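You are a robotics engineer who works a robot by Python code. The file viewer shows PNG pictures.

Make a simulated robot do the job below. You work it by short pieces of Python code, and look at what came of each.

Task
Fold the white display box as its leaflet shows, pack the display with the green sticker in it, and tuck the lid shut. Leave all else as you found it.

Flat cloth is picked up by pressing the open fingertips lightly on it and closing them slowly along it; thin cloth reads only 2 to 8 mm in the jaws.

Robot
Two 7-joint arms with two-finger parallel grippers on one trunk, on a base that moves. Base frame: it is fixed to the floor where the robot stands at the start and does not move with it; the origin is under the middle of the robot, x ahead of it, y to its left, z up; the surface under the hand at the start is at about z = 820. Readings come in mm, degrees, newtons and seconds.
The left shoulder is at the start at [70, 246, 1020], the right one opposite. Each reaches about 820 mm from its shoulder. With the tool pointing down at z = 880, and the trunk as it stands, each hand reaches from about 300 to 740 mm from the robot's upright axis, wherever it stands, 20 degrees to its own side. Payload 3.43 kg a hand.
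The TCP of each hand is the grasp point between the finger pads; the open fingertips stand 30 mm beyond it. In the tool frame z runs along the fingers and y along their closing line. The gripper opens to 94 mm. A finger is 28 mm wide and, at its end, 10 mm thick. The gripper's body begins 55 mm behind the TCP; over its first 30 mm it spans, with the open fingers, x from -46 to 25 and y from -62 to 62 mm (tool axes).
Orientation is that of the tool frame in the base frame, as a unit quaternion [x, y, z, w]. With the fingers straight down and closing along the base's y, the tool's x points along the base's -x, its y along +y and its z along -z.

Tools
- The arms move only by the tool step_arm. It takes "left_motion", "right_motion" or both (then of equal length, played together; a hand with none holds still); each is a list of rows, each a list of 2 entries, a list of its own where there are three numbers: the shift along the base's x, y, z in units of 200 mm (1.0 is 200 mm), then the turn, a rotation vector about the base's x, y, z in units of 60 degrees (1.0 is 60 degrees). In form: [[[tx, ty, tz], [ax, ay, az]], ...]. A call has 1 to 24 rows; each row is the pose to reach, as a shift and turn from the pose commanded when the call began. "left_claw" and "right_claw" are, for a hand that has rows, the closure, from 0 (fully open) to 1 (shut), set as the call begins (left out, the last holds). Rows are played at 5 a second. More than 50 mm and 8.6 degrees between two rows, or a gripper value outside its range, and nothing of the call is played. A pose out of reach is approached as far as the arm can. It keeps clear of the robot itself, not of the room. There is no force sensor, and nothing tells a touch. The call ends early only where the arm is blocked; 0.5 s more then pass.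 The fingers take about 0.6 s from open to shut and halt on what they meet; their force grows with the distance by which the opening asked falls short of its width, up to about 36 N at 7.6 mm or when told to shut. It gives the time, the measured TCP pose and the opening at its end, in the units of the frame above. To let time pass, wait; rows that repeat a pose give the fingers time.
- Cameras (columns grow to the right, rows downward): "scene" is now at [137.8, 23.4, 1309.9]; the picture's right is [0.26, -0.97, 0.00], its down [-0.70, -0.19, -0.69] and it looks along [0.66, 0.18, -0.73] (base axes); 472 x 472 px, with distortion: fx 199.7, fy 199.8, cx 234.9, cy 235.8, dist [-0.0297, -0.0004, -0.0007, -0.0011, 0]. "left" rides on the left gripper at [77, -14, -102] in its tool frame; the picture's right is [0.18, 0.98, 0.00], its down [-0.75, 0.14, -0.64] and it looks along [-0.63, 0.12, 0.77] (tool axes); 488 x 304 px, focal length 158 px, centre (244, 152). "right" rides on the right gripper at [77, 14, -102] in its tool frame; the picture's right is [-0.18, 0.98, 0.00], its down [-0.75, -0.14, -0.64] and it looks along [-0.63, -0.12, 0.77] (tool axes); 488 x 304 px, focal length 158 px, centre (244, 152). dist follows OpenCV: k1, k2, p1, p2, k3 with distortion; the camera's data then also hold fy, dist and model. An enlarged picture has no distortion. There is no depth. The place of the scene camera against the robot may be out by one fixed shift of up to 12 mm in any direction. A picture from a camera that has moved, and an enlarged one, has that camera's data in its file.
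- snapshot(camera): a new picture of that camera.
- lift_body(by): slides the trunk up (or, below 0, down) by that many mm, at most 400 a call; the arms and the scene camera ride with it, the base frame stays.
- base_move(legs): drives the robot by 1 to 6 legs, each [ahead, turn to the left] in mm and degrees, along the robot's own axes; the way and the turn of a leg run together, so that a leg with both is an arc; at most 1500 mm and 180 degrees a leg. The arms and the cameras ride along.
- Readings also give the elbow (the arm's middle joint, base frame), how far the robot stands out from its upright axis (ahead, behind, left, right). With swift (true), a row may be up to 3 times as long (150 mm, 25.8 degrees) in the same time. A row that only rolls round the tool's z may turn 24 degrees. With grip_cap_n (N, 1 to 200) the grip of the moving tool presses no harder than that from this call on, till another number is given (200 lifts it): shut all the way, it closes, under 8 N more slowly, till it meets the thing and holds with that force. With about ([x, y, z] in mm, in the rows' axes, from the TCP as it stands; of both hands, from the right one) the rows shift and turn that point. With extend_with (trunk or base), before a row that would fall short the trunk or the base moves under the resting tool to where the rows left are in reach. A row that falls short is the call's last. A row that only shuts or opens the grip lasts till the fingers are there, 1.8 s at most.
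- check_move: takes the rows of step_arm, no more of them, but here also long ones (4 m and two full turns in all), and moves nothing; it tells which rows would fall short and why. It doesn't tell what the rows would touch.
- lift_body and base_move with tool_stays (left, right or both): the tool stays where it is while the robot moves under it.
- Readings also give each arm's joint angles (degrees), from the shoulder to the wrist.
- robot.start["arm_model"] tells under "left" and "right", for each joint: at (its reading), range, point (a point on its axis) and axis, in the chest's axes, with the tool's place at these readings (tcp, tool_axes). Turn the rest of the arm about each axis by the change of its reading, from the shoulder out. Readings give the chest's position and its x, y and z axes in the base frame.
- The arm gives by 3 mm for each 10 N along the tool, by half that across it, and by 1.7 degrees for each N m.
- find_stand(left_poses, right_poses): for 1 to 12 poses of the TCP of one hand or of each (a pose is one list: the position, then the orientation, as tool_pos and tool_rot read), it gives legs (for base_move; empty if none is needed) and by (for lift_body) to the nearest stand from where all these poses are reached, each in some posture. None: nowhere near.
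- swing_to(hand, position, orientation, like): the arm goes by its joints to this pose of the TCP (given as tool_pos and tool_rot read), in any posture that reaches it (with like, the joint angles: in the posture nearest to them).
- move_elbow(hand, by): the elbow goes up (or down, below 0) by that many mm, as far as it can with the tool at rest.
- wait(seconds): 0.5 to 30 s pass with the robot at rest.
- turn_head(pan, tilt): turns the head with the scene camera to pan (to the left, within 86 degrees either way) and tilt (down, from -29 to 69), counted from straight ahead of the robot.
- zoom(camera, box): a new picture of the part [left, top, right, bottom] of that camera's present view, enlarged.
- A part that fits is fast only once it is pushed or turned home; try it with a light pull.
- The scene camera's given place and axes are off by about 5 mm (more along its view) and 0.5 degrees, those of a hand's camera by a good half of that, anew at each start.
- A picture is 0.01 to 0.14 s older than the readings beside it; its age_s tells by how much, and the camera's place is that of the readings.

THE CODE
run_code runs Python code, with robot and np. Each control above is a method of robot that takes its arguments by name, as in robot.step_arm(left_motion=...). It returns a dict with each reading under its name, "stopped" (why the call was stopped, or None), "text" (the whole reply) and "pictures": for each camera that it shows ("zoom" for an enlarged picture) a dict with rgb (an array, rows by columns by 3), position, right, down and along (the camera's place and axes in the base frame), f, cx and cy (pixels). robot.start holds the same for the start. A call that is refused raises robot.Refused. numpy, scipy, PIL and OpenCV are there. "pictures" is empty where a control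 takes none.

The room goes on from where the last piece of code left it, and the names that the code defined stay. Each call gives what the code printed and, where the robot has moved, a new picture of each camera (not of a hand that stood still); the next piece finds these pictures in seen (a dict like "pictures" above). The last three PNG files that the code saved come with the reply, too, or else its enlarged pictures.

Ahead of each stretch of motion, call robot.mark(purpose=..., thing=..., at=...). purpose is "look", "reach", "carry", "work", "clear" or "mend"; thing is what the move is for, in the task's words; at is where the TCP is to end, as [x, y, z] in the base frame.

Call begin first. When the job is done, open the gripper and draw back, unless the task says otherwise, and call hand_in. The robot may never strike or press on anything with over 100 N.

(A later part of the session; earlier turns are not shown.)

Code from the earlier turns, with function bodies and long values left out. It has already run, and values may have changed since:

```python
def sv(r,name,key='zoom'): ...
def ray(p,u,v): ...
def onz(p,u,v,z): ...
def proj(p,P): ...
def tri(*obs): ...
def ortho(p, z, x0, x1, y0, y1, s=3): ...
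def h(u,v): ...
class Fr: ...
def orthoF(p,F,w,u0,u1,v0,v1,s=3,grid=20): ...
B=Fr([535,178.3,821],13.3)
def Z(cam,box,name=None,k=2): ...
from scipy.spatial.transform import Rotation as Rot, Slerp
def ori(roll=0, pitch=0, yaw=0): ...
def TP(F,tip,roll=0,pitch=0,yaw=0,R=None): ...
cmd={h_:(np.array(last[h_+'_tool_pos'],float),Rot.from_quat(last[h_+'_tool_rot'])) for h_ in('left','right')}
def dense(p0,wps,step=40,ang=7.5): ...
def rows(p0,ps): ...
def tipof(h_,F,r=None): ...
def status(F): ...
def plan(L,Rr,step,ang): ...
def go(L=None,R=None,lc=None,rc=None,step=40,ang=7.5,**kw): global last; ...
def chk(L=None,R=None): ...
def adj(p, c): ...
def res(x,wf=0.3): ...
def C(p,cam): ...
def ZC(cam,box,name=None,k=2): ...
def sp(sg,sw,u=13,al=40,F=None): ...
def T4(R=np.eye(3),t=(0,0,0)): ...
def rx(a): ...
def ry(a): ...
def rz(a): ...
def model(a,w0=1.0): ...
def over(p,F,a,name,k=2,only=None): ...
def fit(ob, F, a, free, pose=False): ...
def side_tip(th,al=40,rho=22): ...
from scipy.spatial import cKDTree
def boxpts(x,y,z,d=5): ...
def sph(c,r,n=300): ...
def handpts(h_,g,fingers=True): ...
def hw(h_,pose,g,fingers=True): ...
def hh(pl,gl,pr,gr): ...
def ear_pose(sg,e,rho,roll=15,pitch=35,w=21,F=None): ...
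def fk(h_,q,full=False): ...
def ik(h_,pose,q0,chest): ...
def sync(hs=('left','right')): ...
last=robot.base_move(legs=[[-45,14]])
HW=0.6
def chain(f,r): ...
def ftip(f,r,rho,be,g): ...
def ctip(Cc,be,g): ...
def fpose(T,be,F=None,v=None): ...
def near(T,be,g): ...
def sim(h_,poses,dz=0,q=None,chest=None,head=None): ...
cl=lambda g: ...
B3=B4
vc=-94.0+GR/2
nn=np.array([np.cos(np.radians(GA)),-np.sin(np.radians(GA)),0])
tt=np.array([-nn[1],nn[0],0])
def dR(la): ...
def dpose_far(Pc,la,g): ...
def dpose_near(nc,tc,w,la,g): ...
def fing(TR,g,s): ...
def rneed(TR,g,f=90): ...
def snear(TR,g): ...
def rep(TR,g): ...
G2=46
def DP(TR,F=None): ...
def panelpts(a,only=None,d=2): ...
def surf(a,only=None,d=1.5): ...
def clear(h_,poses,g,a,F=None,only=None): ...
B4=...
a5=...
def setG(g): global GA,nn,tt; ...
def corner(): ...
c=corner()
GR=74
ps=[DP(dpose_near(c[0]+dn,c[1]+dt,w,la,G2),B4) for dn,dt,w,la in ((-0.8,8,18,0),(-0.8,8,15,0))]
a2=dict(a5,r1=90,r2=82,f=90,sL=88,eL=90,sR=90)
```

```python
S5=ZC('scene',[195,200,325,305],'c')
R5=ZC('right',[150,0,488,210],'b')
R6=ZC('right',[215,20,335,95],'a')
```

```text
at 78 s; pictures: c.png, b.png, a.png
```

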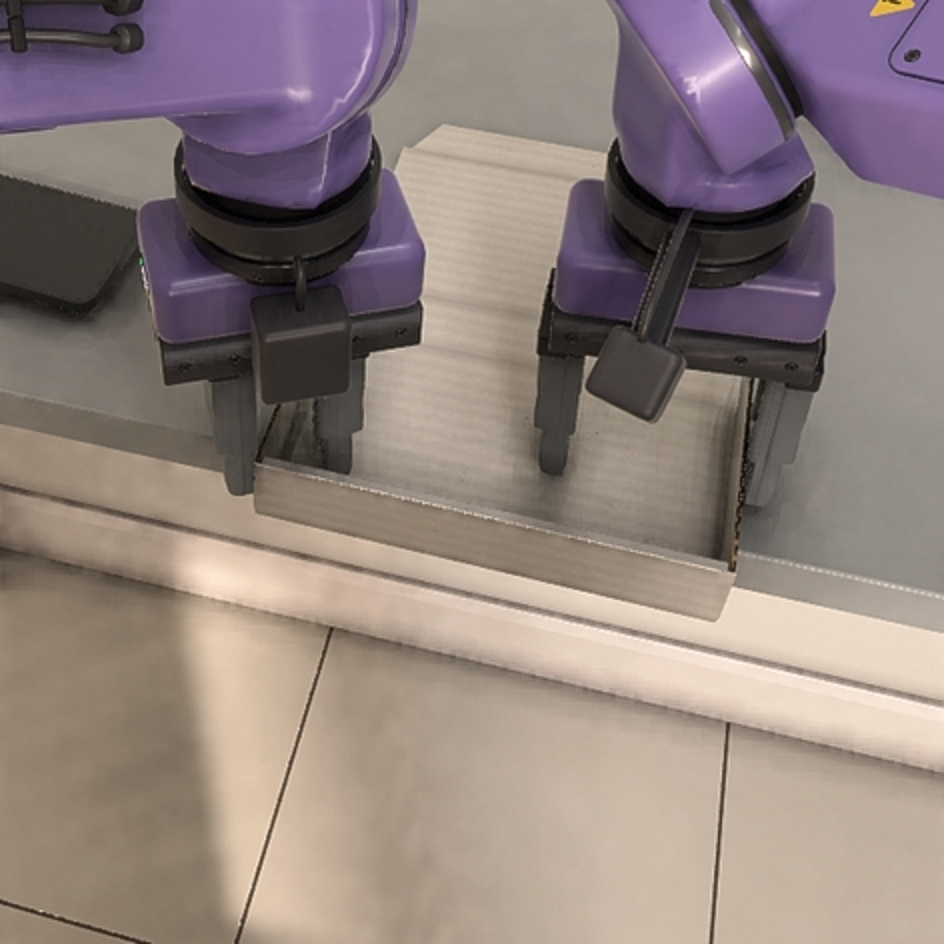

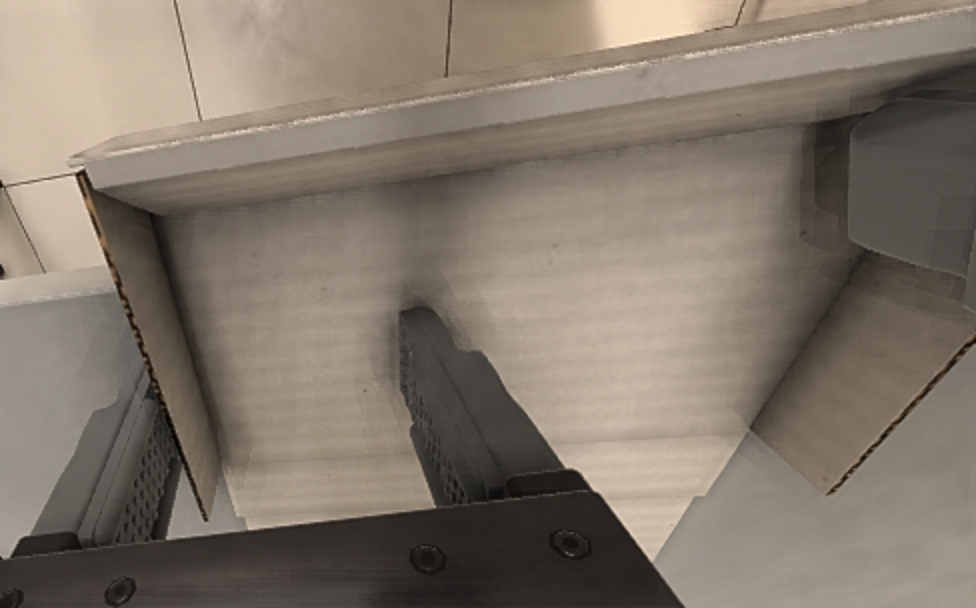

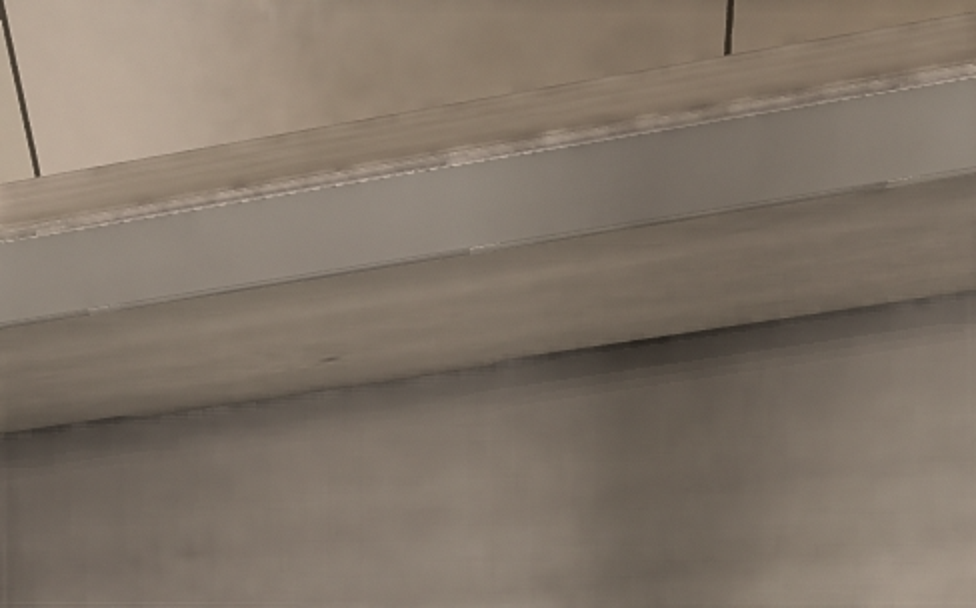

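```python
a6,B5=fit([(S5,'tuck',2,(442,125)),(S5,'lid',2,(402,149)),(S5,'front',0,(718,620)),(S5,'front',1,(736,572)),(S5,'front',3,(255,511)),(S5,'front',2,(254,461)),
 (R5,'inner',1,(164,216)),(R5,'sideR',2,(206,520)),(R5,'sideL',2,(829,494)),(R5,'sideL',3,(751,428)),(R5,'front',1,(70,162)),(R5,'inner',0,(97,190))],B4,dict(a2,r2=70),['sR','sL','f','r2'],pose=True)
over(R5,B5,a6,'b');status(B5)
print(model(a6,HW)['inner'][[0,1,3]].round(1))
Tn=tipof('left',B5);Rl=B5.R.T@Rot.from_quat(last['left_tool_rot']).as_matrix();g=last['left_gripper_width']
print('c1',(Tn+g/2*Rl[:,1]-12.5*Rl[:,0]).round(1),'near',(Tn-g/2*Rl[:,1]).round(1))
```

```text
{'sR': 90.0, 'sL': 91.6, 'f': 92.5, 'r2': 61.4, 'du': -2.1, 'dv': 0.3, 'dth': 0.6} res mm [-0.0, -0.5, 0.1, -0.9, -0.9, 0.1, -0.4, -1.3, -0.8, -0.3, -0.5, -1.4, -1.3, 0.2, 0.0, 0.3, 0.0, 0.7, 0.4, -1.4, -0.7, 0.8, -1.7, -1.1]
left tip [17.8 86.  15.1] err [ 2.9 -0.7  5.6] [-0.5 -0.8  0.9] w 29.4 q [102.5, 38.8, 80.7, 99.9, -48.3, -104.2, -60.5]
right tip [ 69.  -62.9   2.4] err [-2.6  0.9  7.9] [ 1.2 -0.   0.4] w 73.4 q [114.9, 6.8, 57.9, 73.2, 94.6, 90.0, -152.6]
t 78.1 chest [-45.6, -6.7, 1020.8] stopped None
[[  5.4 -91.5  33.4]
 [ 18.9 -88.5   6. ]
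 [ 19.8 -67.    4.1]]
c1 [13.8 67.2 15.2] near [10.8 99.  14.9]
at 78 s; pictures: b.png
```

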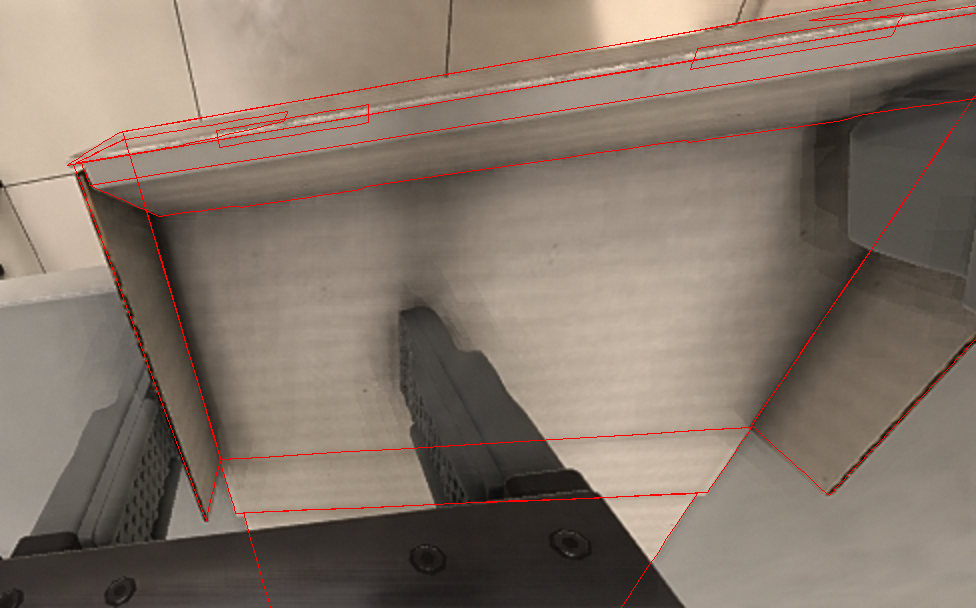

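```python
L6=ZC('left',[235,108,275,133],'a')
o,d=ray(L6,244,152)
Lz=ZC('left',[205,90,285,140])
o1,d1=ray(R5,*h(164,216));_,d2=ray(R5,*h(790,126));Np=np.cross(d1,d2)
for q in ((527,393),(632,468),(655,467)):
    o,d=ray(Lz,*h(*q));X=o+d*((o1-o)@Np)/(d@Np);print(q,B5.l(X).round(1))
print(B5.l(Lz['position']).round(0),B5.l(R5['position']).round(0))
for w in (1.4,3,5): print(w,B5.l(onz(R5,*h(164,216),821+w)).round(1),B5.l(onz(R5,*h(790,126),821+w)).round(1),B5.l(onz(Lz,*h(632,468),821+w)).round(1))
for q in ((83,167),(97,190),(70,162)): print(B5.l(onz(R5,*h(*q),821+34.3)).round(1))
Z('right',[165,50,225,87],'b')
```

```text
(527, 393) [19.5 80.9  4.3]
(632, 468) [19.5 68.8  4.2]
(655, 467) [20.  66.3  2. ]
[ 78. 137. 150.] [ -9. -46. 133.]
1.4 [ 20.  -88.9   1.4] [20.1 59.1  1.4] [18.4 67.5  1.4]
3 [ 19.6 -88.4   3. ] [19.8 57.8  3. ] [19.1 68.3  3. ]
5 [ 19.2 -87.8   5. ] [19.3 56.3  5. ] [19.9 69.2  5. ]
[  2.1 -91.3  34.3]
[  6.3 -90.2  34.3]
[  0.9 -93.5  34.3]
at 78 s; pictures: a.png, b.png
```

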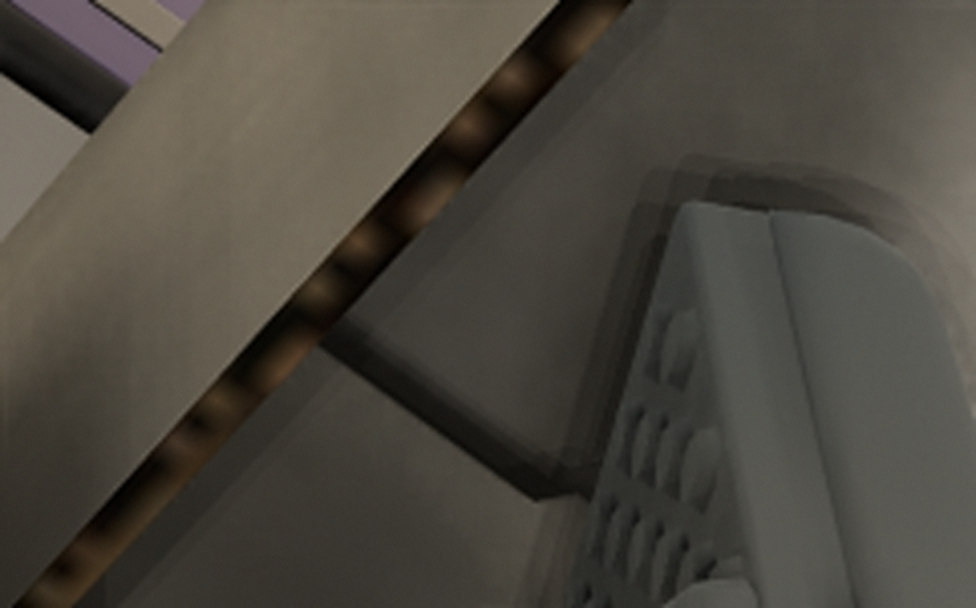

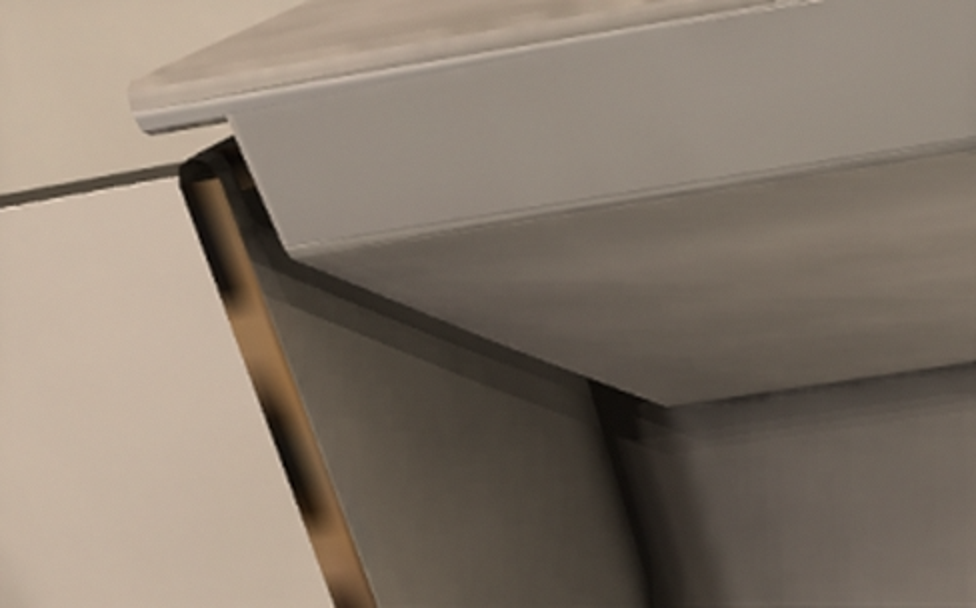

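```python
K=np.array([-0.3,94.5,0]); ps=[]
for ga,c1 in ((60,(13.8,67.2,15.5)),(53,(14.2,67,14)),(46,(14.8,66.5,12.5)),(39,(15.4,66,11)),(32,(16,65.5,9.8)),(25,(16.6,65,8.6)),(18,(17.1,64.3,7.6)),(11,(17.4,63.6,7)),(5,(17.5,63,6.7)),(0,(17.5,62.5,6.5))):
    setG(ga);c1=np.array(c1);g=min(nn@(c1-K),(c1[0]+25*tt[0]+0.3)/nn[0])
    T=c1+12.5*tt-g/2*nn; ps.append(DP((T,dR(0)),B5)); print(ga,round(g,1),T.round(1),hh(ps[-1],g,cmd['right'],GR))
robot.mark(purpose='work',thing='inner front wall of the box',at=ps[-1][0].tolist())
go(L=ps,lc=1,grip_cap_n=11)
status(B5)
S5=ZC('scene',[195,200,325,305]);over(S5,B5,a6,'c')
R5=ZC('right',[150,0,488,210]);over(R5,B5,a6,'b')
L5=ZC('left',[170,40,330,140],'a')
```

```text
60 30.7 [17.  86.7 15.5] 35.0
53 30.7 [14.9 86.8 14. ] 35.0
46 30.6 [13.2 86.2 12.5] 34.0
39 30.1 [11.6 85.2 11. ] 34.0
32 29.2 [10.2 83.8  9.8] 34.0
25 27.8 [ 9.3 82.2  8.6] 33.0
18 25.9 [ 8.7 80.2  7.6] 31.0
11 22.9 [ 8.5 78.1  7. ] 29.0
5 20.1 [ 8.6 76.3  6.7] 27.0
0 17.8 [ 8.6 75.   6.5] 27.0
left tip [ 8.1 74.6  7.1] err [-0.4 -0.4  0.6] [0.1 0.1 0.4] w 17.3 q [110.8, 35.1, 69.4, 100.7, -46.0, -94.9, -1.6]
right tip [ 69.6 -62.8   3.2] err [-2.   1.   8.7] [ 1.  -0.3  0.1] w 73.0 q [114.7, 6.7, 57.7, 73.1, 94.4, 89.8, -152.3]
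t 80.8 chest [-47.1, -6.5, 1022.0] stopped None
at 81 s; pictures: scene, left, c.png, b.png, a.png
```

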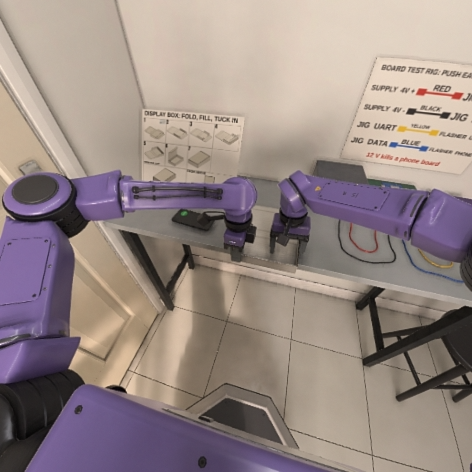

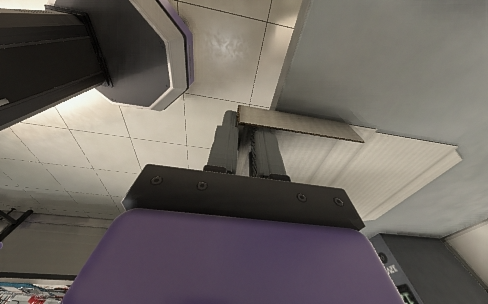

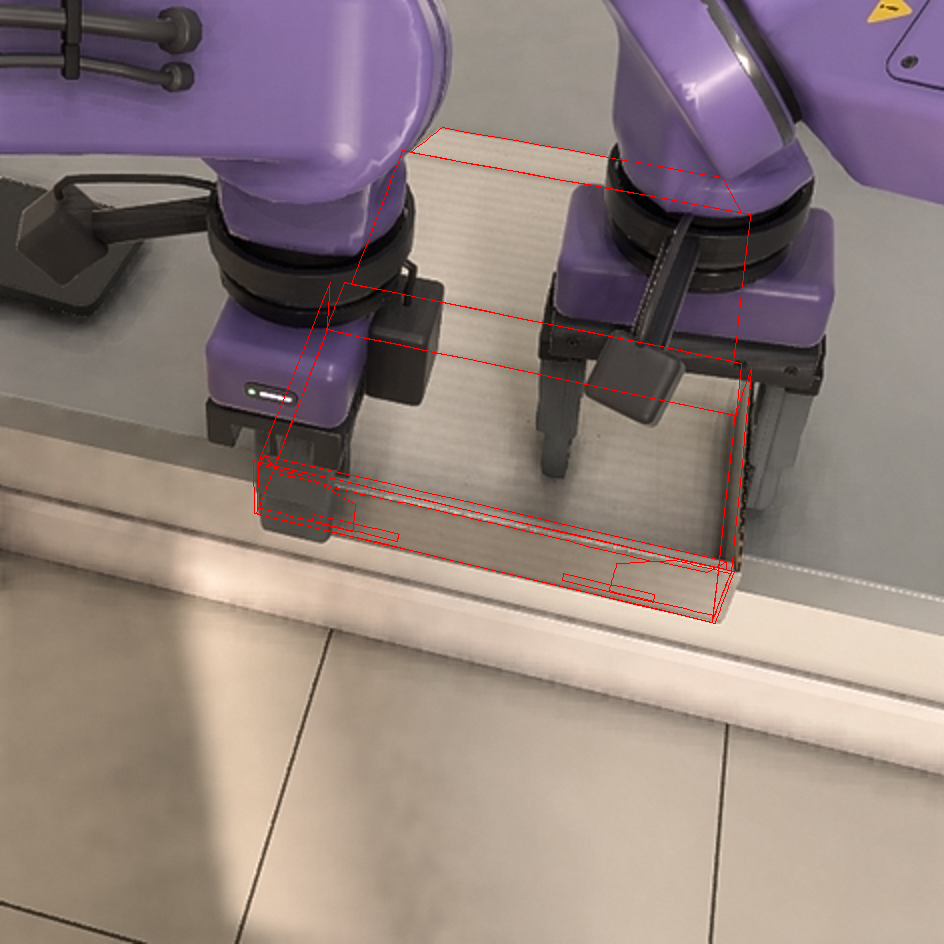

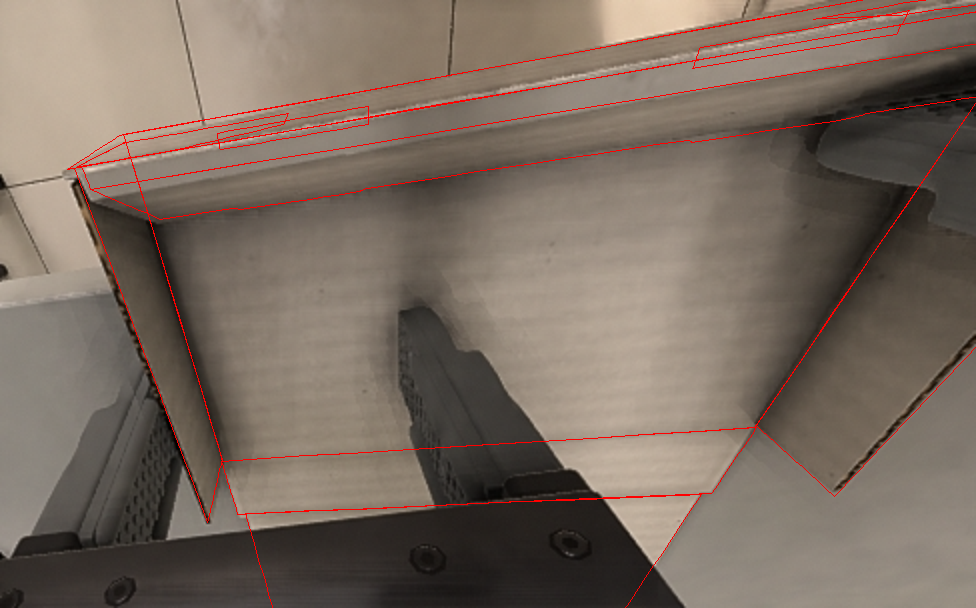

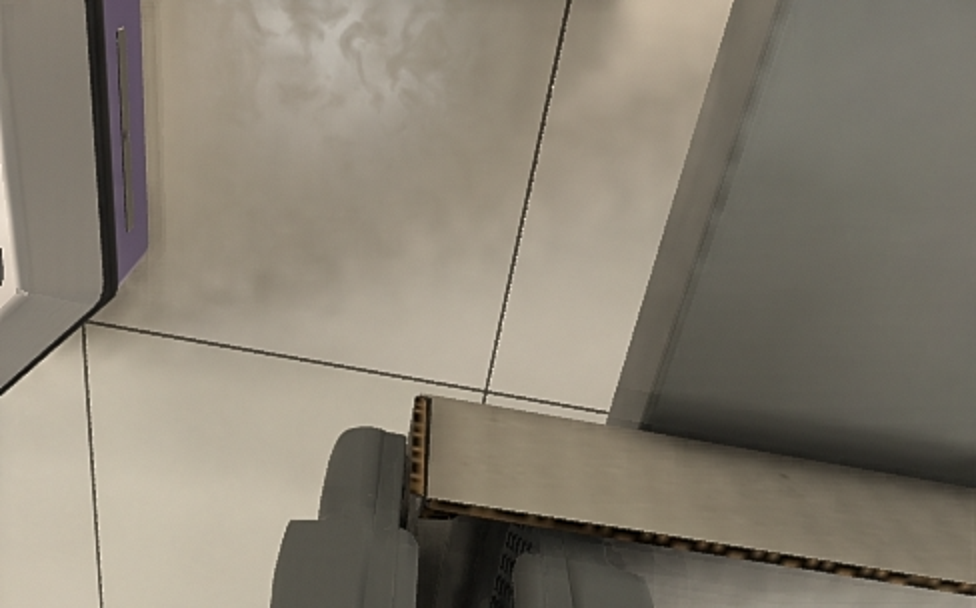

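```python
setG(0)
ps=[DP((np.array([7,75,6.8]),dR(2)),B5),DP((np.array([5.5,75,7.2]),dR(3)),B5),DP((np.array([5.5,75,7.2]),dR(3)),B5)]
robot.mark(purpose='work',thing='tabs of the inner front wall',at=ps[-1][0].tolist())
go(L=ps,lc=1,grip_cap_n=200)
status(B5)
S5=ZC('scene',[195,200,325,305]);over(S5,B5,a6,'c')
R5=ZC('right',[150,0,488,210],'b')
R6=ZC('right',[165,30,305,117],'a')
```

```text
left tip [ 5.2 76.9  8.3] err [-0.2  1.8  1.1] [0.2 0.2 0.2] w 6.6 q [110.8, 37.0, 70.5, 104.4, -49.9, -93.9, 0.6]
right tip [ 70.8 -62.8   2.6] err [-0.8  1.   8.1] [ 1.  -0.3  0. ] w 73.0 q [114.8, 6.7, 57.7, 73.1, 94.4, 89.9, -152.1]
t 82.2 chest [-46.1, -5.3, 1021.8] stopped None
at 82 s; pictures: scene, left, c.png, b.png, a.png
```

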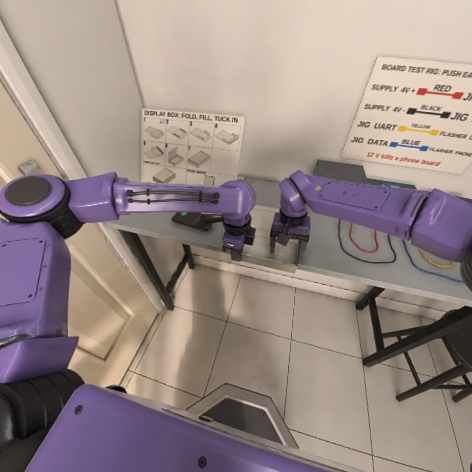

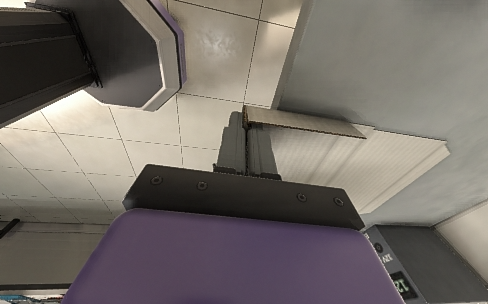

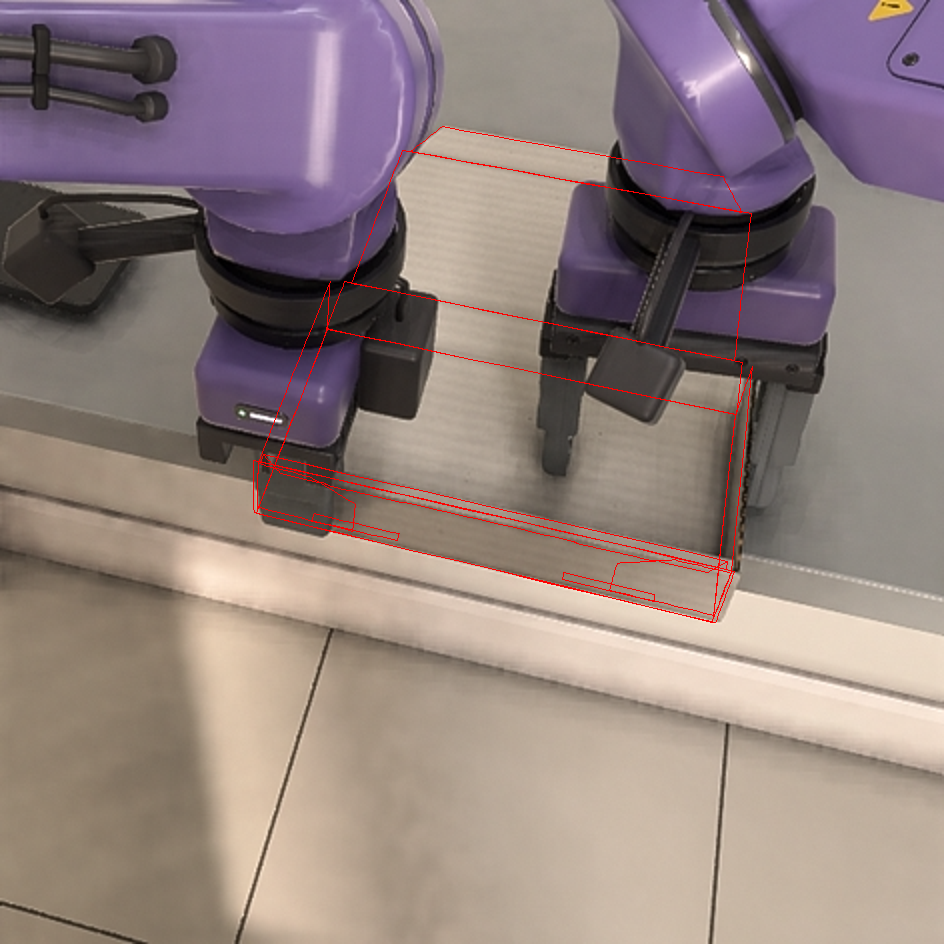

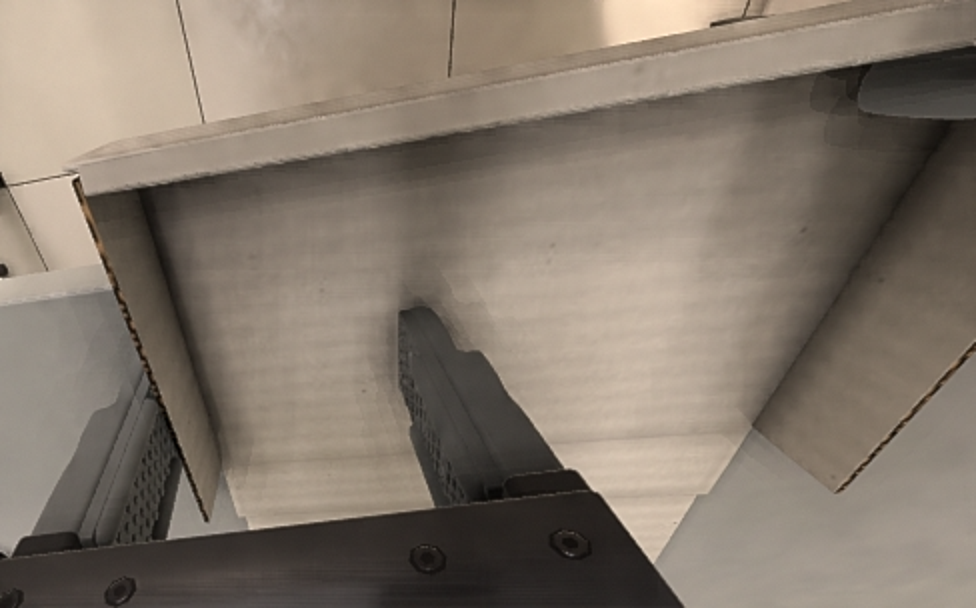

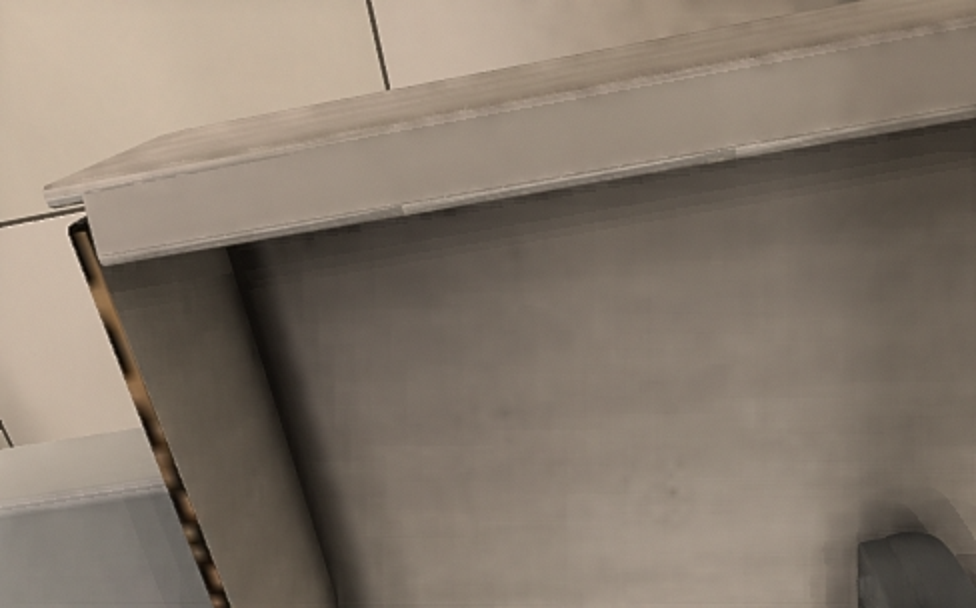

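```python
Z('left',[232,100,272,135],'a')
p=DP((np.array([6.5,75,7.2]),dR(0)),B5)
robot.mark(purpose='work',thing='tabs of the inner front wall',at=p[0].tolist())
go(L=[p,p],lc=cl(19))
status(B5)
Z('left',[225,98,275,140],'b')
R5=ZC('right',[150,0,488,210],'c')
```

```text
left tip [ 6.1 74.8  6.7] err [-0.5 -0.1 -0.5] [-0.2 -0.1  0.3] w 18.8 q [110.3, 35.9, 70.4, 101.5, -46.4, -95.3, -1.2]
right tip [ 70.9 -62.7   2.5] err [-0.8  1.1  8. ] [ 1.1 -0.4 -0.1] w 73.1 q [114.8, 6.7, 57.7, 73.1, 94.4, 89.9, -152.1]
t 83.6 chest [-45.8, -5.6, 1021.8] stopped None
at 84 s; pictures: scene, left, a.png, b.png, c.png
```

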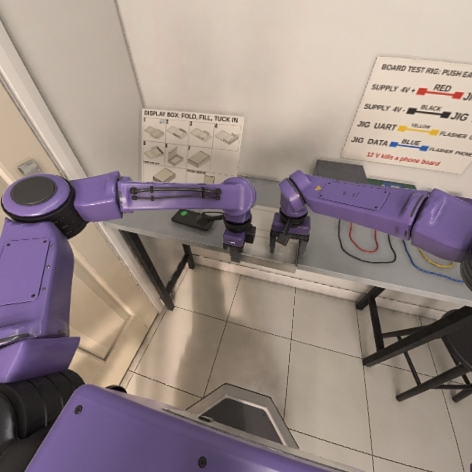

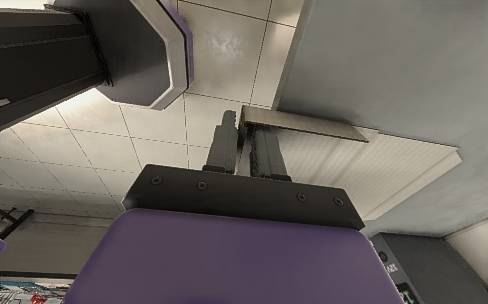

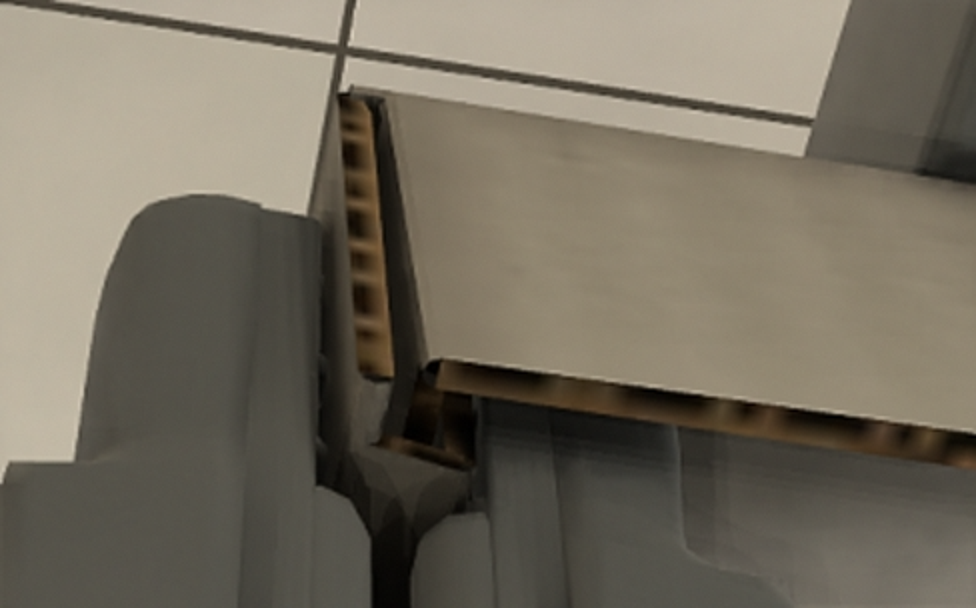

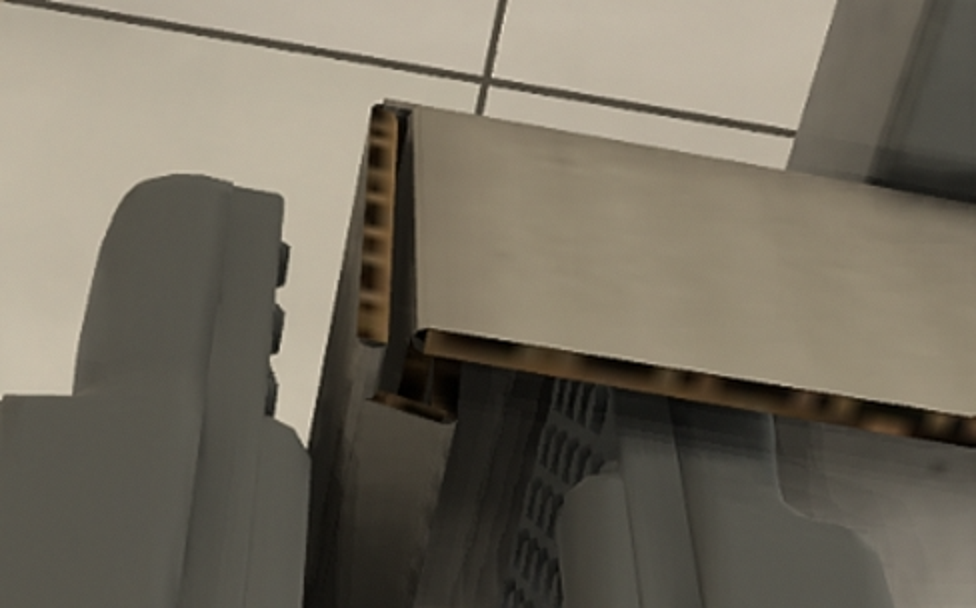

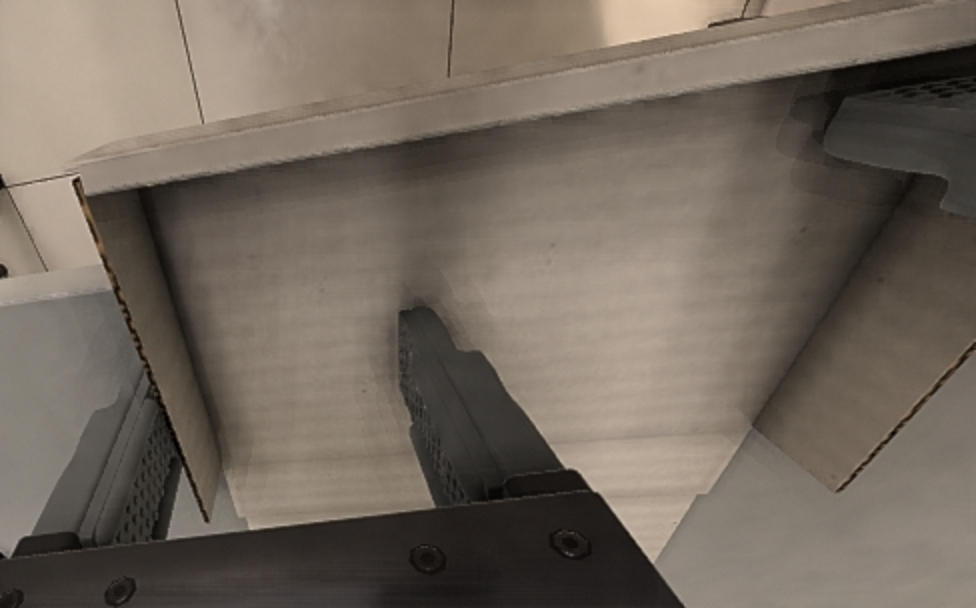

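```python
S5=ZC('scene',[195,200,325,305])
aT=dict(sR=89,sL=88,eR=90,eL=90,f=90,r1=85,r2=95)
a7,B6=fit([(S5,'tuck',2,(443,126)),(S5,'front',0,(719,620)),(S5,'front',1,(738,572)),(R5,'sideR',2,(206,520)),(R5,'sideL',2,(838,491)),(R5,'sideL',3,(753,428)),(R5,'front',1,(68,172))],B5,aT,['sR','sL','f'],pose=True)
status(B6)
Cf=Fr(B.w([15.5,110,0]),13.3-90)
def lidchain(b,l,t):
    d=lambda a:np.array([np.cos(np.radians(a)),np.sin(np.radians(a))])
    H=np.array([111.5,HW])+33*d(b); Kc=H+106*d(b+l); return H,Kc,d(b+l),d(b+l+t)
def tuck_pose(b,l,t,F,sgn=1,off=24.5,v=-63,dz=0):
    H,Kc,dl,dt=lidchain(b,l,t); P=Kc+off*dt
    x=sgn*np.array([dt[0],0,dt[1]]); z=np.array([0,1.,0])
    return TP(F,[P[0],v,P[1]+dz],R=np.stack([x,np.cross(z,x),z],1))
seq=[(0,0,0),(6,0,0),(10,5,40),(12,10,80),(14,15,120),(16,50,95),(18,85,72),(20,113,60),(14,60,56)]
R1=[TP(B3,[71,vc-4,45],-2),TP(B3,[40,-150,70],0,20)]
for sgn in(1,-1):
    g0=tuck_pose(0,0,0,Cf,sgn,v=-120,dz=20)
    ps=dense(R1[1],[g0],100,25)+[tuck_pose(*s,Cf,sgn,dz=20*(i==0)) for i,s in enumerate(seq)]
    print(sgn); sim('right',R1+ps)
    chk(R=R1+ps)
```

```text
{'sR': 93.0, 'sL': 90.2, 'f': 95.3, 'du': 0.5, 'dv': -0.7, 'dth': -0.1} res mm [0.9, 0.2, -0.8, 1.1, -0.5, -1.6, 0.1, 1.0, 0.1, 2.6, 1.3, -1.5, -2.6, 0.2]
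left tip [ 5.4 75.5  6.7] err [-0.5 -0.1 -0.5] [-0.2 -0.1  0.3] w 18.8 q [110.3, 35.9, 70.4, 101.5, -46.4, -95.3, -1.2]
right tip [ 70.6 -61.8   2.5] err [-0.8  1.1  8. ] [ 1.1 -0.4 -0.1] w 73.1 q [114.8, 6.7, 57.7, 73.1, 94.4, 89.9, -152.1]
t 83.6 chest [-45.8, -5.6, 1021.8] stopped None
1
[ 118.    8.   59.   72.   96.   94. -156.] 0.0 elb [ 333. -262.  124.] wr [554. -17.  64.]
[ 130.   34.   58.  110.   78.   78. -134.] 0.0 elb [ 273. -389.  152.] wr [ 448. -112.   76.]
[ 135.   28.   52.  118.   63.   78. -131.] 0.0 elb [ 271. -361.  176.] wr [405. -84.  41.]
[ 139.   19.   45.  125.   46.   80. -126.] 0.0 elb [ 271. -320.  197.] wr [362. -70.  -8.]
[ 140.    6.   38.  131.   28.   86. -121.] 0.0 elb [ 273. -260.  208.] wr [325. -72. -65.]
[ 138.   -8.   30.  134.   10.   99. -120.] 0.0 elb [ 278. -191.  195.] wr [ 297.  -90. -124.]
[ 126.   -9.   23.  133.  -23.  125. -144.] 0.0 elb [ 315. -191.  147.] wr [ 282. -123. -180.]
[ 124.   -3.   21.  124.  -22.  113. -143.] 0.0 elb [ 323. -221.  141.] wr [ 339. -123. -180.]
[ 125.   -5.   20.  124.  -21.  113. -147.] 0.0 elb [ 322. -210.  141.] wr [ 339. -122. -183.]
[ 140.  -23.   18.  127.   -0.   95. -172.] 6.8 elb [ 260. -125.  184.] wr [ 340. -114. -142.]
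[ 161.  -23.   12.  132.  -15.   55. -172.] 102.5 elb [ 184. -128.  240.] wr [ 365. -155.  -42.]
[ 170.  -23.   15.  121.  -45.   13. -172.] 154.7 elb [ 144. -126.  255.] wr [ 404. -113.   42.]
[ 138.   -9.   39.  119. -114. -100.  -68.] 0.0 elb [ 275. -182.  196.] wr [340. -11. -86.]
[ 126.   -8.   50.  108. -113. -109.  -93.] 0.0 elb [ 311. -181.  150.] wr [341.  57. -85.]
[ 106.   -9.   59.   97. -121. -118. -119.] 0.0 elb [ 345. -176.   65.] wr [ 341.  105. -117.]
[  98.   21.   71.  119. -138. -120.  -72.] 0.0 elb [ 348. -325.   30.] wr [340.  -5. -72.]
right hand would fall short: row 10, 11 (row 10: the arm would meet the robot's body; short by 8.0 mm and 11.0 degrees; another posture of the arm reaches the last pose; with extend_with the robot looks for a place from which the rows are in reach)
-1
[ 118.    8.   59.   72.   96.   94. -156.] 0.0 elb [ 333. -262.  124.] wr [554. -17.  64.]
[ 130.   34.   58.  110.   78.   78. -134.] 0.0 elb [ 273. -389.  152.] wr [ 448. -112.   76.]
[ 126.   46.   60.  123.   60.   67. -103.] 0.0 elb [ 257. -437.  116.] wr [ 404. -145.   40.]
[116.  55.  62. 134.  30.  64. -72.] 0.0 elb [ 245. -468.   71.] wr [ 361. -163.   -9.]
[103.  58.  63. 140.  -6.  72. -44.] 0.0 elb [ 244. -478.   28.] wr [ 324. -165.  -66.]
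[ 91.  54.  61. 139. -40.  92. -26.] 0.0 elb [ 262. -464.   -9.] wr [ 297. -151. -125.]
[ 79.  45.  62. 133. -69. 118. -20.] 0.0 elb [ 286. -434.  -54.] wr [ 282. -123. -180.]
[ 81.  44.  65. 124. -59. 106. -12.] 0.0 elb [ 292. -428.  -47.] wr [ 339. -123. -180.]
[ 82.  43.  64. 124. -59. 106. -17.] 0.0 elb [ 295. -425.  -45.] wr [ 339. -122. -183.]
[ 97.  37.  56. 127. -50. 111. -64.] 0.0 elb [ 315. -403.   13.] wr [ 339. -109. -147.]
[ 111.   25.   47.  126.  -38.  115. -102.] 0.0 elb [ 331. -348.   79.] wr [ 339.  -85. -130.]
[ 121.   10.   40.  123.  -24.  114. -135.] 0.0 elb [ 328. -276.  131.] wr [ 339.  -63. -128.]
[ 126.    4.   47.  119.  -13.  111. -149.] 0.0 elb [ 317. -245.  153.] wr [340. -11. -86.]
[ 129.  -11.   49.  108.    1.  106. -159.] 0.0 elb [ 301. -170.  159.] wr [341.  57. -85.]
[ 126.  -23.   46.   98.    9.  103. -172.] 2.6 elb [ 290. -114.  136.] wr [ 341.  103. -116.]
[ 124.    7.   52.  119.  -15.  112. -125.] 0.0 elb [ 322. -261.  145.] wr [340.  -5. -72.]
right hand would fall short: row 15 (row 15: the arm would meet the robot's body; short by 15.0 mm and 5.0 degrees; another posture of the arm reaches the last pose; with extend_with the robot looks for a place from which the rows are in reach)
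at 84 s; pictures: scene, 229_zoom.png
```

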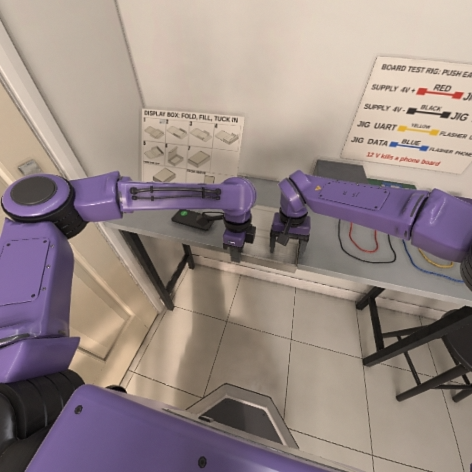

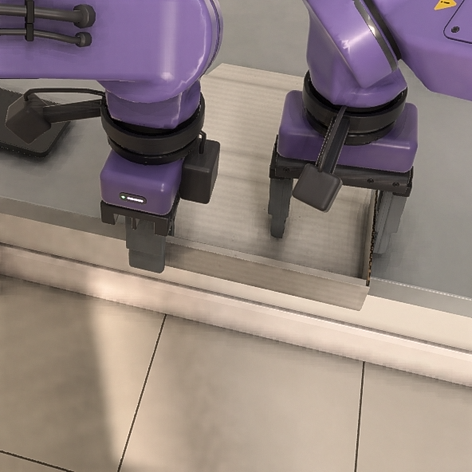

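```python
Cf=Fr(B.w([15.5,95,0]),13.3-90)
seq=[(4,20,25),(6,35,70),(8,45,120),(10,70,80),(15,100,52),(8,48,55)]
g0=tuck_pose(0,0,0,Cf,-1,v=-135,dz=28)
R1=[TP(B3,[71,vc-5,8],-4),TP(B3,[71,vc-6,44],-2),TP(B3,[62,-100,62],0,6),TP(B3,[50,-138,68],0,13),TP(B3,[38,-170,68],0,20)]
setG(0)
def LP(F,v,w,u=3.2): return DP((np.array([u,v,w]),dR(0)),F)
L1=[LP(B6,75,8,4.5),LP(B6,72,9,4),LP(B6,55,9),LP(B6,25,9),LP(B6,0,8)]
print([hh(a,19,b,GR) for a,b in zip(L1,R1)])
chk(R=R1+[g0]+[tuck_pose(0,0,0,Cf,-1,dz=28)]+[tuck_pose(*s,Cf,-1) for s in seq])
chk(L=L1+[LP(B6,0,36),LP(Cf,0,36),LP(Cf,0,8)])
robot.mark(purpose='reach',thing='front wall of the box',at=L1[-1][0].tolist())
go(L=L1,R=R1,step=45,ang=8)
status(B6)
S5=ZC('scene',[195,200,325,305]);over(S5,B6,aT,'c')
L5=ZC('left',[170,0,480,193]);over(L5,B6,aT,'a')
Z('left',[225,30,305,130],'b')
```

```text
[np.float64(31.0), np.float64(39.0), np.float64(58.0), np.float64(64.0), np.float64(69.0)]
right hand would fall short: row 6 (row 6: joint 4 at its end (1 is at the shoulder); short by 28.0 mm and 33.0 degrees; another posture of the arm reaches the last pose; with extend_with the robot looks for a place from which the rows are in reach)
left hand would fall short: row 4, 5, 6, 7, 8 (row 4: the arm would meet the other arm; short by 7.0 mm and 0.0 degrees; another posture of the arm reaches the last pose; with extend_with the robot looks for a place from which the rows are in reach)
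left tip [ 2.6 -1.1  7.7] err [-0.7 -0.9 -0.3] [-0.3 -0.1  0.4] w 18.8 q [109.8, 23.1, 71.5, 95.4, -44.5, -93.5, 4.1]
right tip [  40.  -169.5   67.5] err [-2.   2.1 -0.5] [-0.1 -0.1 -0. ] w 73.8 q [133.4, 36.9, 54.6, 112.9, 79.0, 75.9, -133.8]
t 86.0 chest [-44.0, -6.0, 1022.7] stopped None
at 86 s; pictures: scene, right, left, c.png, a.png, b.png
```

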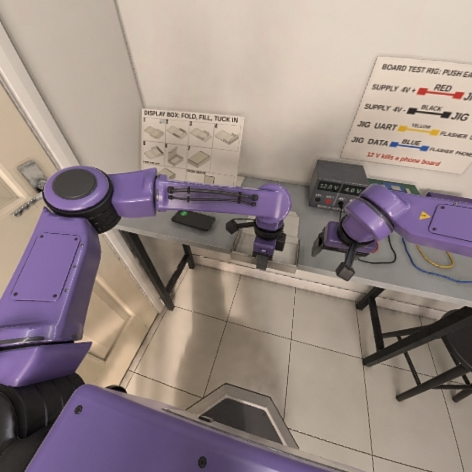

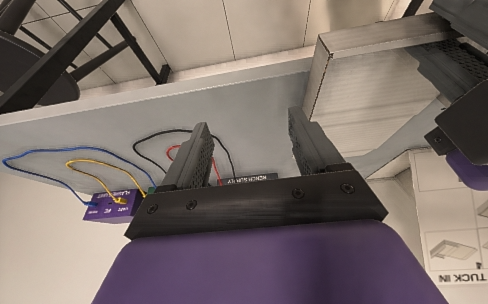

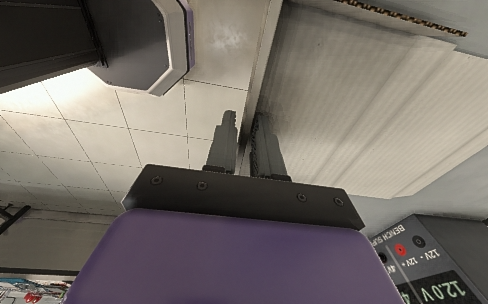

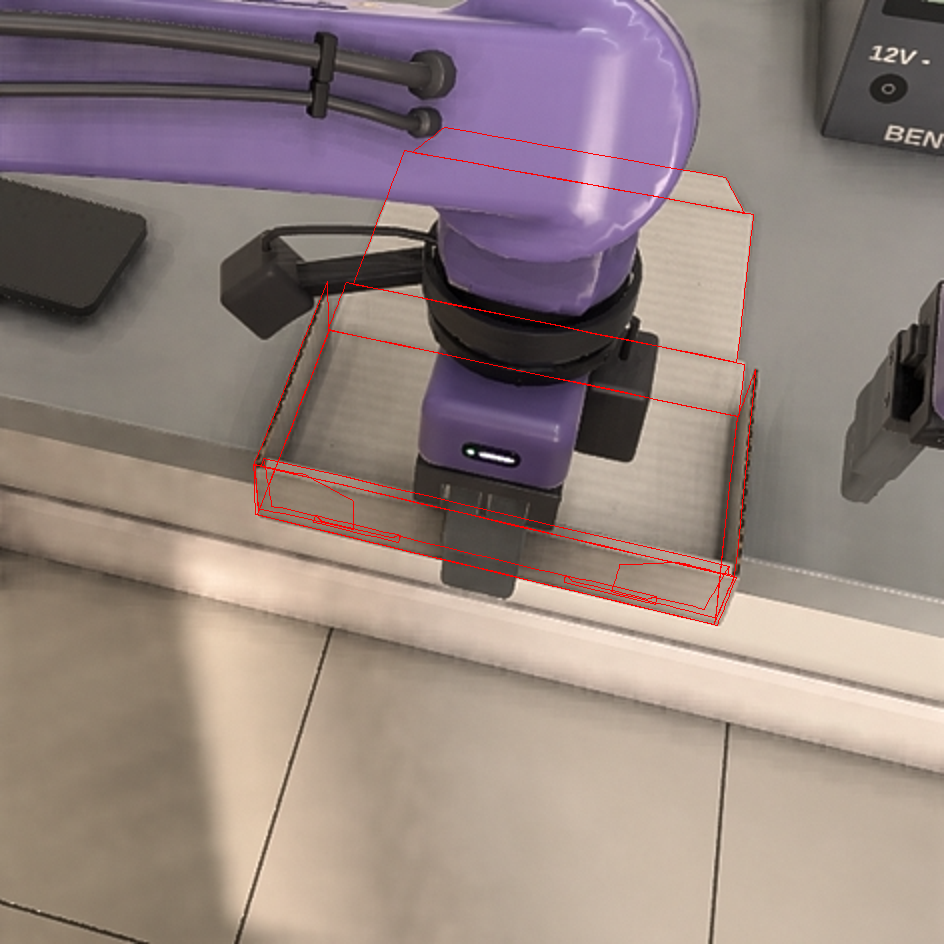

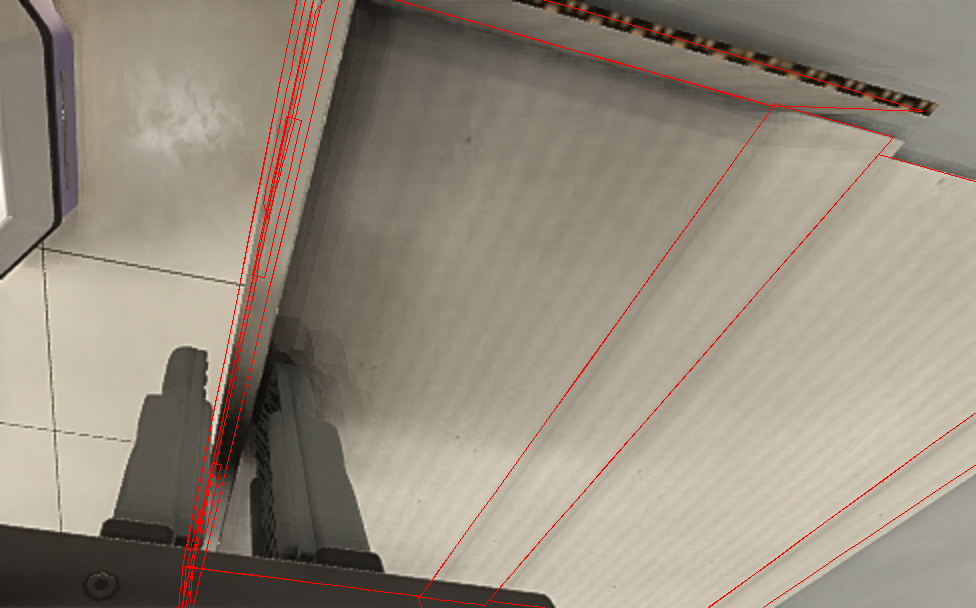

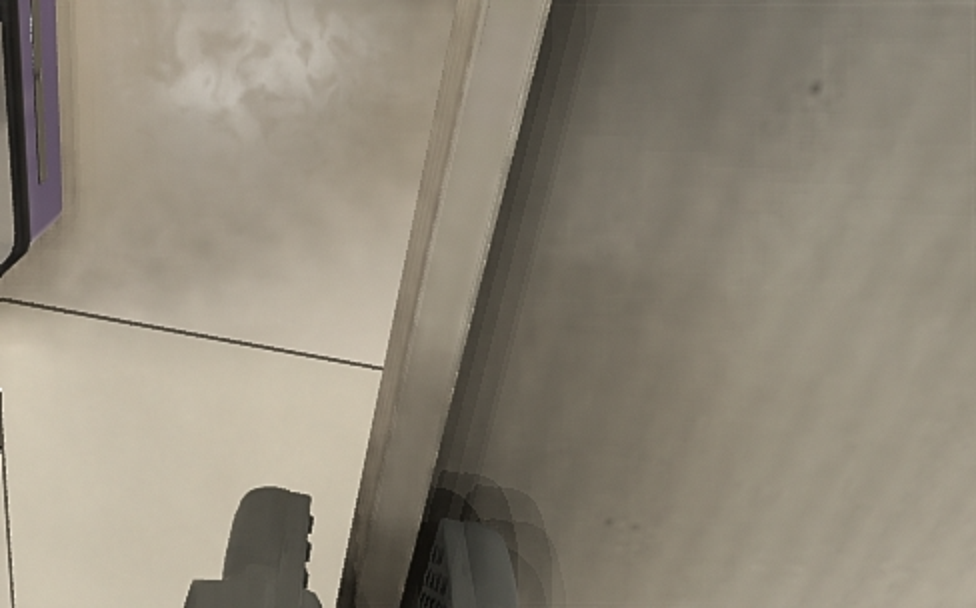

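```python
def blend(a,b,s,tip=None,F=None):
    r=Slerp([0,1],Rot.concatenate([a[1],b[1]]))(s); z=r.as_matrix()[:,2]
    t=(1-s)*(a[0]+30*a[1].as_matrix()[:,2])+s*(b[0]+30*b[1].as_matrix()[:,2]) if tip is None else F.w(tip)
    return (t-30*z,r)
g0=tuck_pose(0,0,0,Cf,-1,v=-112,dz=28)
r0=cmd['right']
Rw=[blend(r0,g0,0.3,[-66,-168,72],B),blend(r0,g0,0.6,[-66,-170,70],B),blend(r0,g0,0.85,[-82,-175,58],B),blend(r0,g0,0.97,[-95,-179,42],B),g0]
Rd=dense(r0,Rw,40,7.8)
l0=LP(B6,0,8,4.5)
Lw=[LP(B6,0,22,4.5),LP(B6,0,36,6),LP(Cf,0,36,2.7)]
Ld=dense(l0,Lw,40,7.5)
print(len(Rd),len(Ld))
Ld+=[Ld[-1]]*(len(Rd)-len(Ld))
chk(L=Ld,R=Rd)
def boxfr(pl):
    Rm=pl[1].as_matrix(); th=np.degrees(np.arctan2(Rm[1,1],Rm[0,1])); F=Fr([0,0,0],th); F.o=pl[0]+30*Rm[:,2]-F.R@[2.7,0,8]; return F
SP=surf(aT,d=4)
for a,b in zip(Ld,Rd):
    W=boxfr(a).w(SP); Q=B.l(W); m=Q[:,1]<-125
    print(round(cKDTree(W).query(hw('right',b,18))[0].min()),int(Q[m,0].max()) if m.any() else None,int(Q[:,1].min()),int(Q[:,1].max()),end=' | ')
```

```text
17 14
every row is in reach
59 None -96 95 | 55 None -96 95 | 57 None -117 101 | 58 148 -139 107 | 58 148 -157 111 | 58 151 -173 113 | 57 156 -188 114 | 58 164 -200 114 | 63 174 -208 113 | 67 171 -212 110 | 58 159 -211 107 | 46 144 -206 103 | 32 126 -195 99 | 17 106 -181 95 | 19 106 -181 95 | 23 106 -181 95 | 26 106 -181 95 |
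at 86 s; pictures: scene
```

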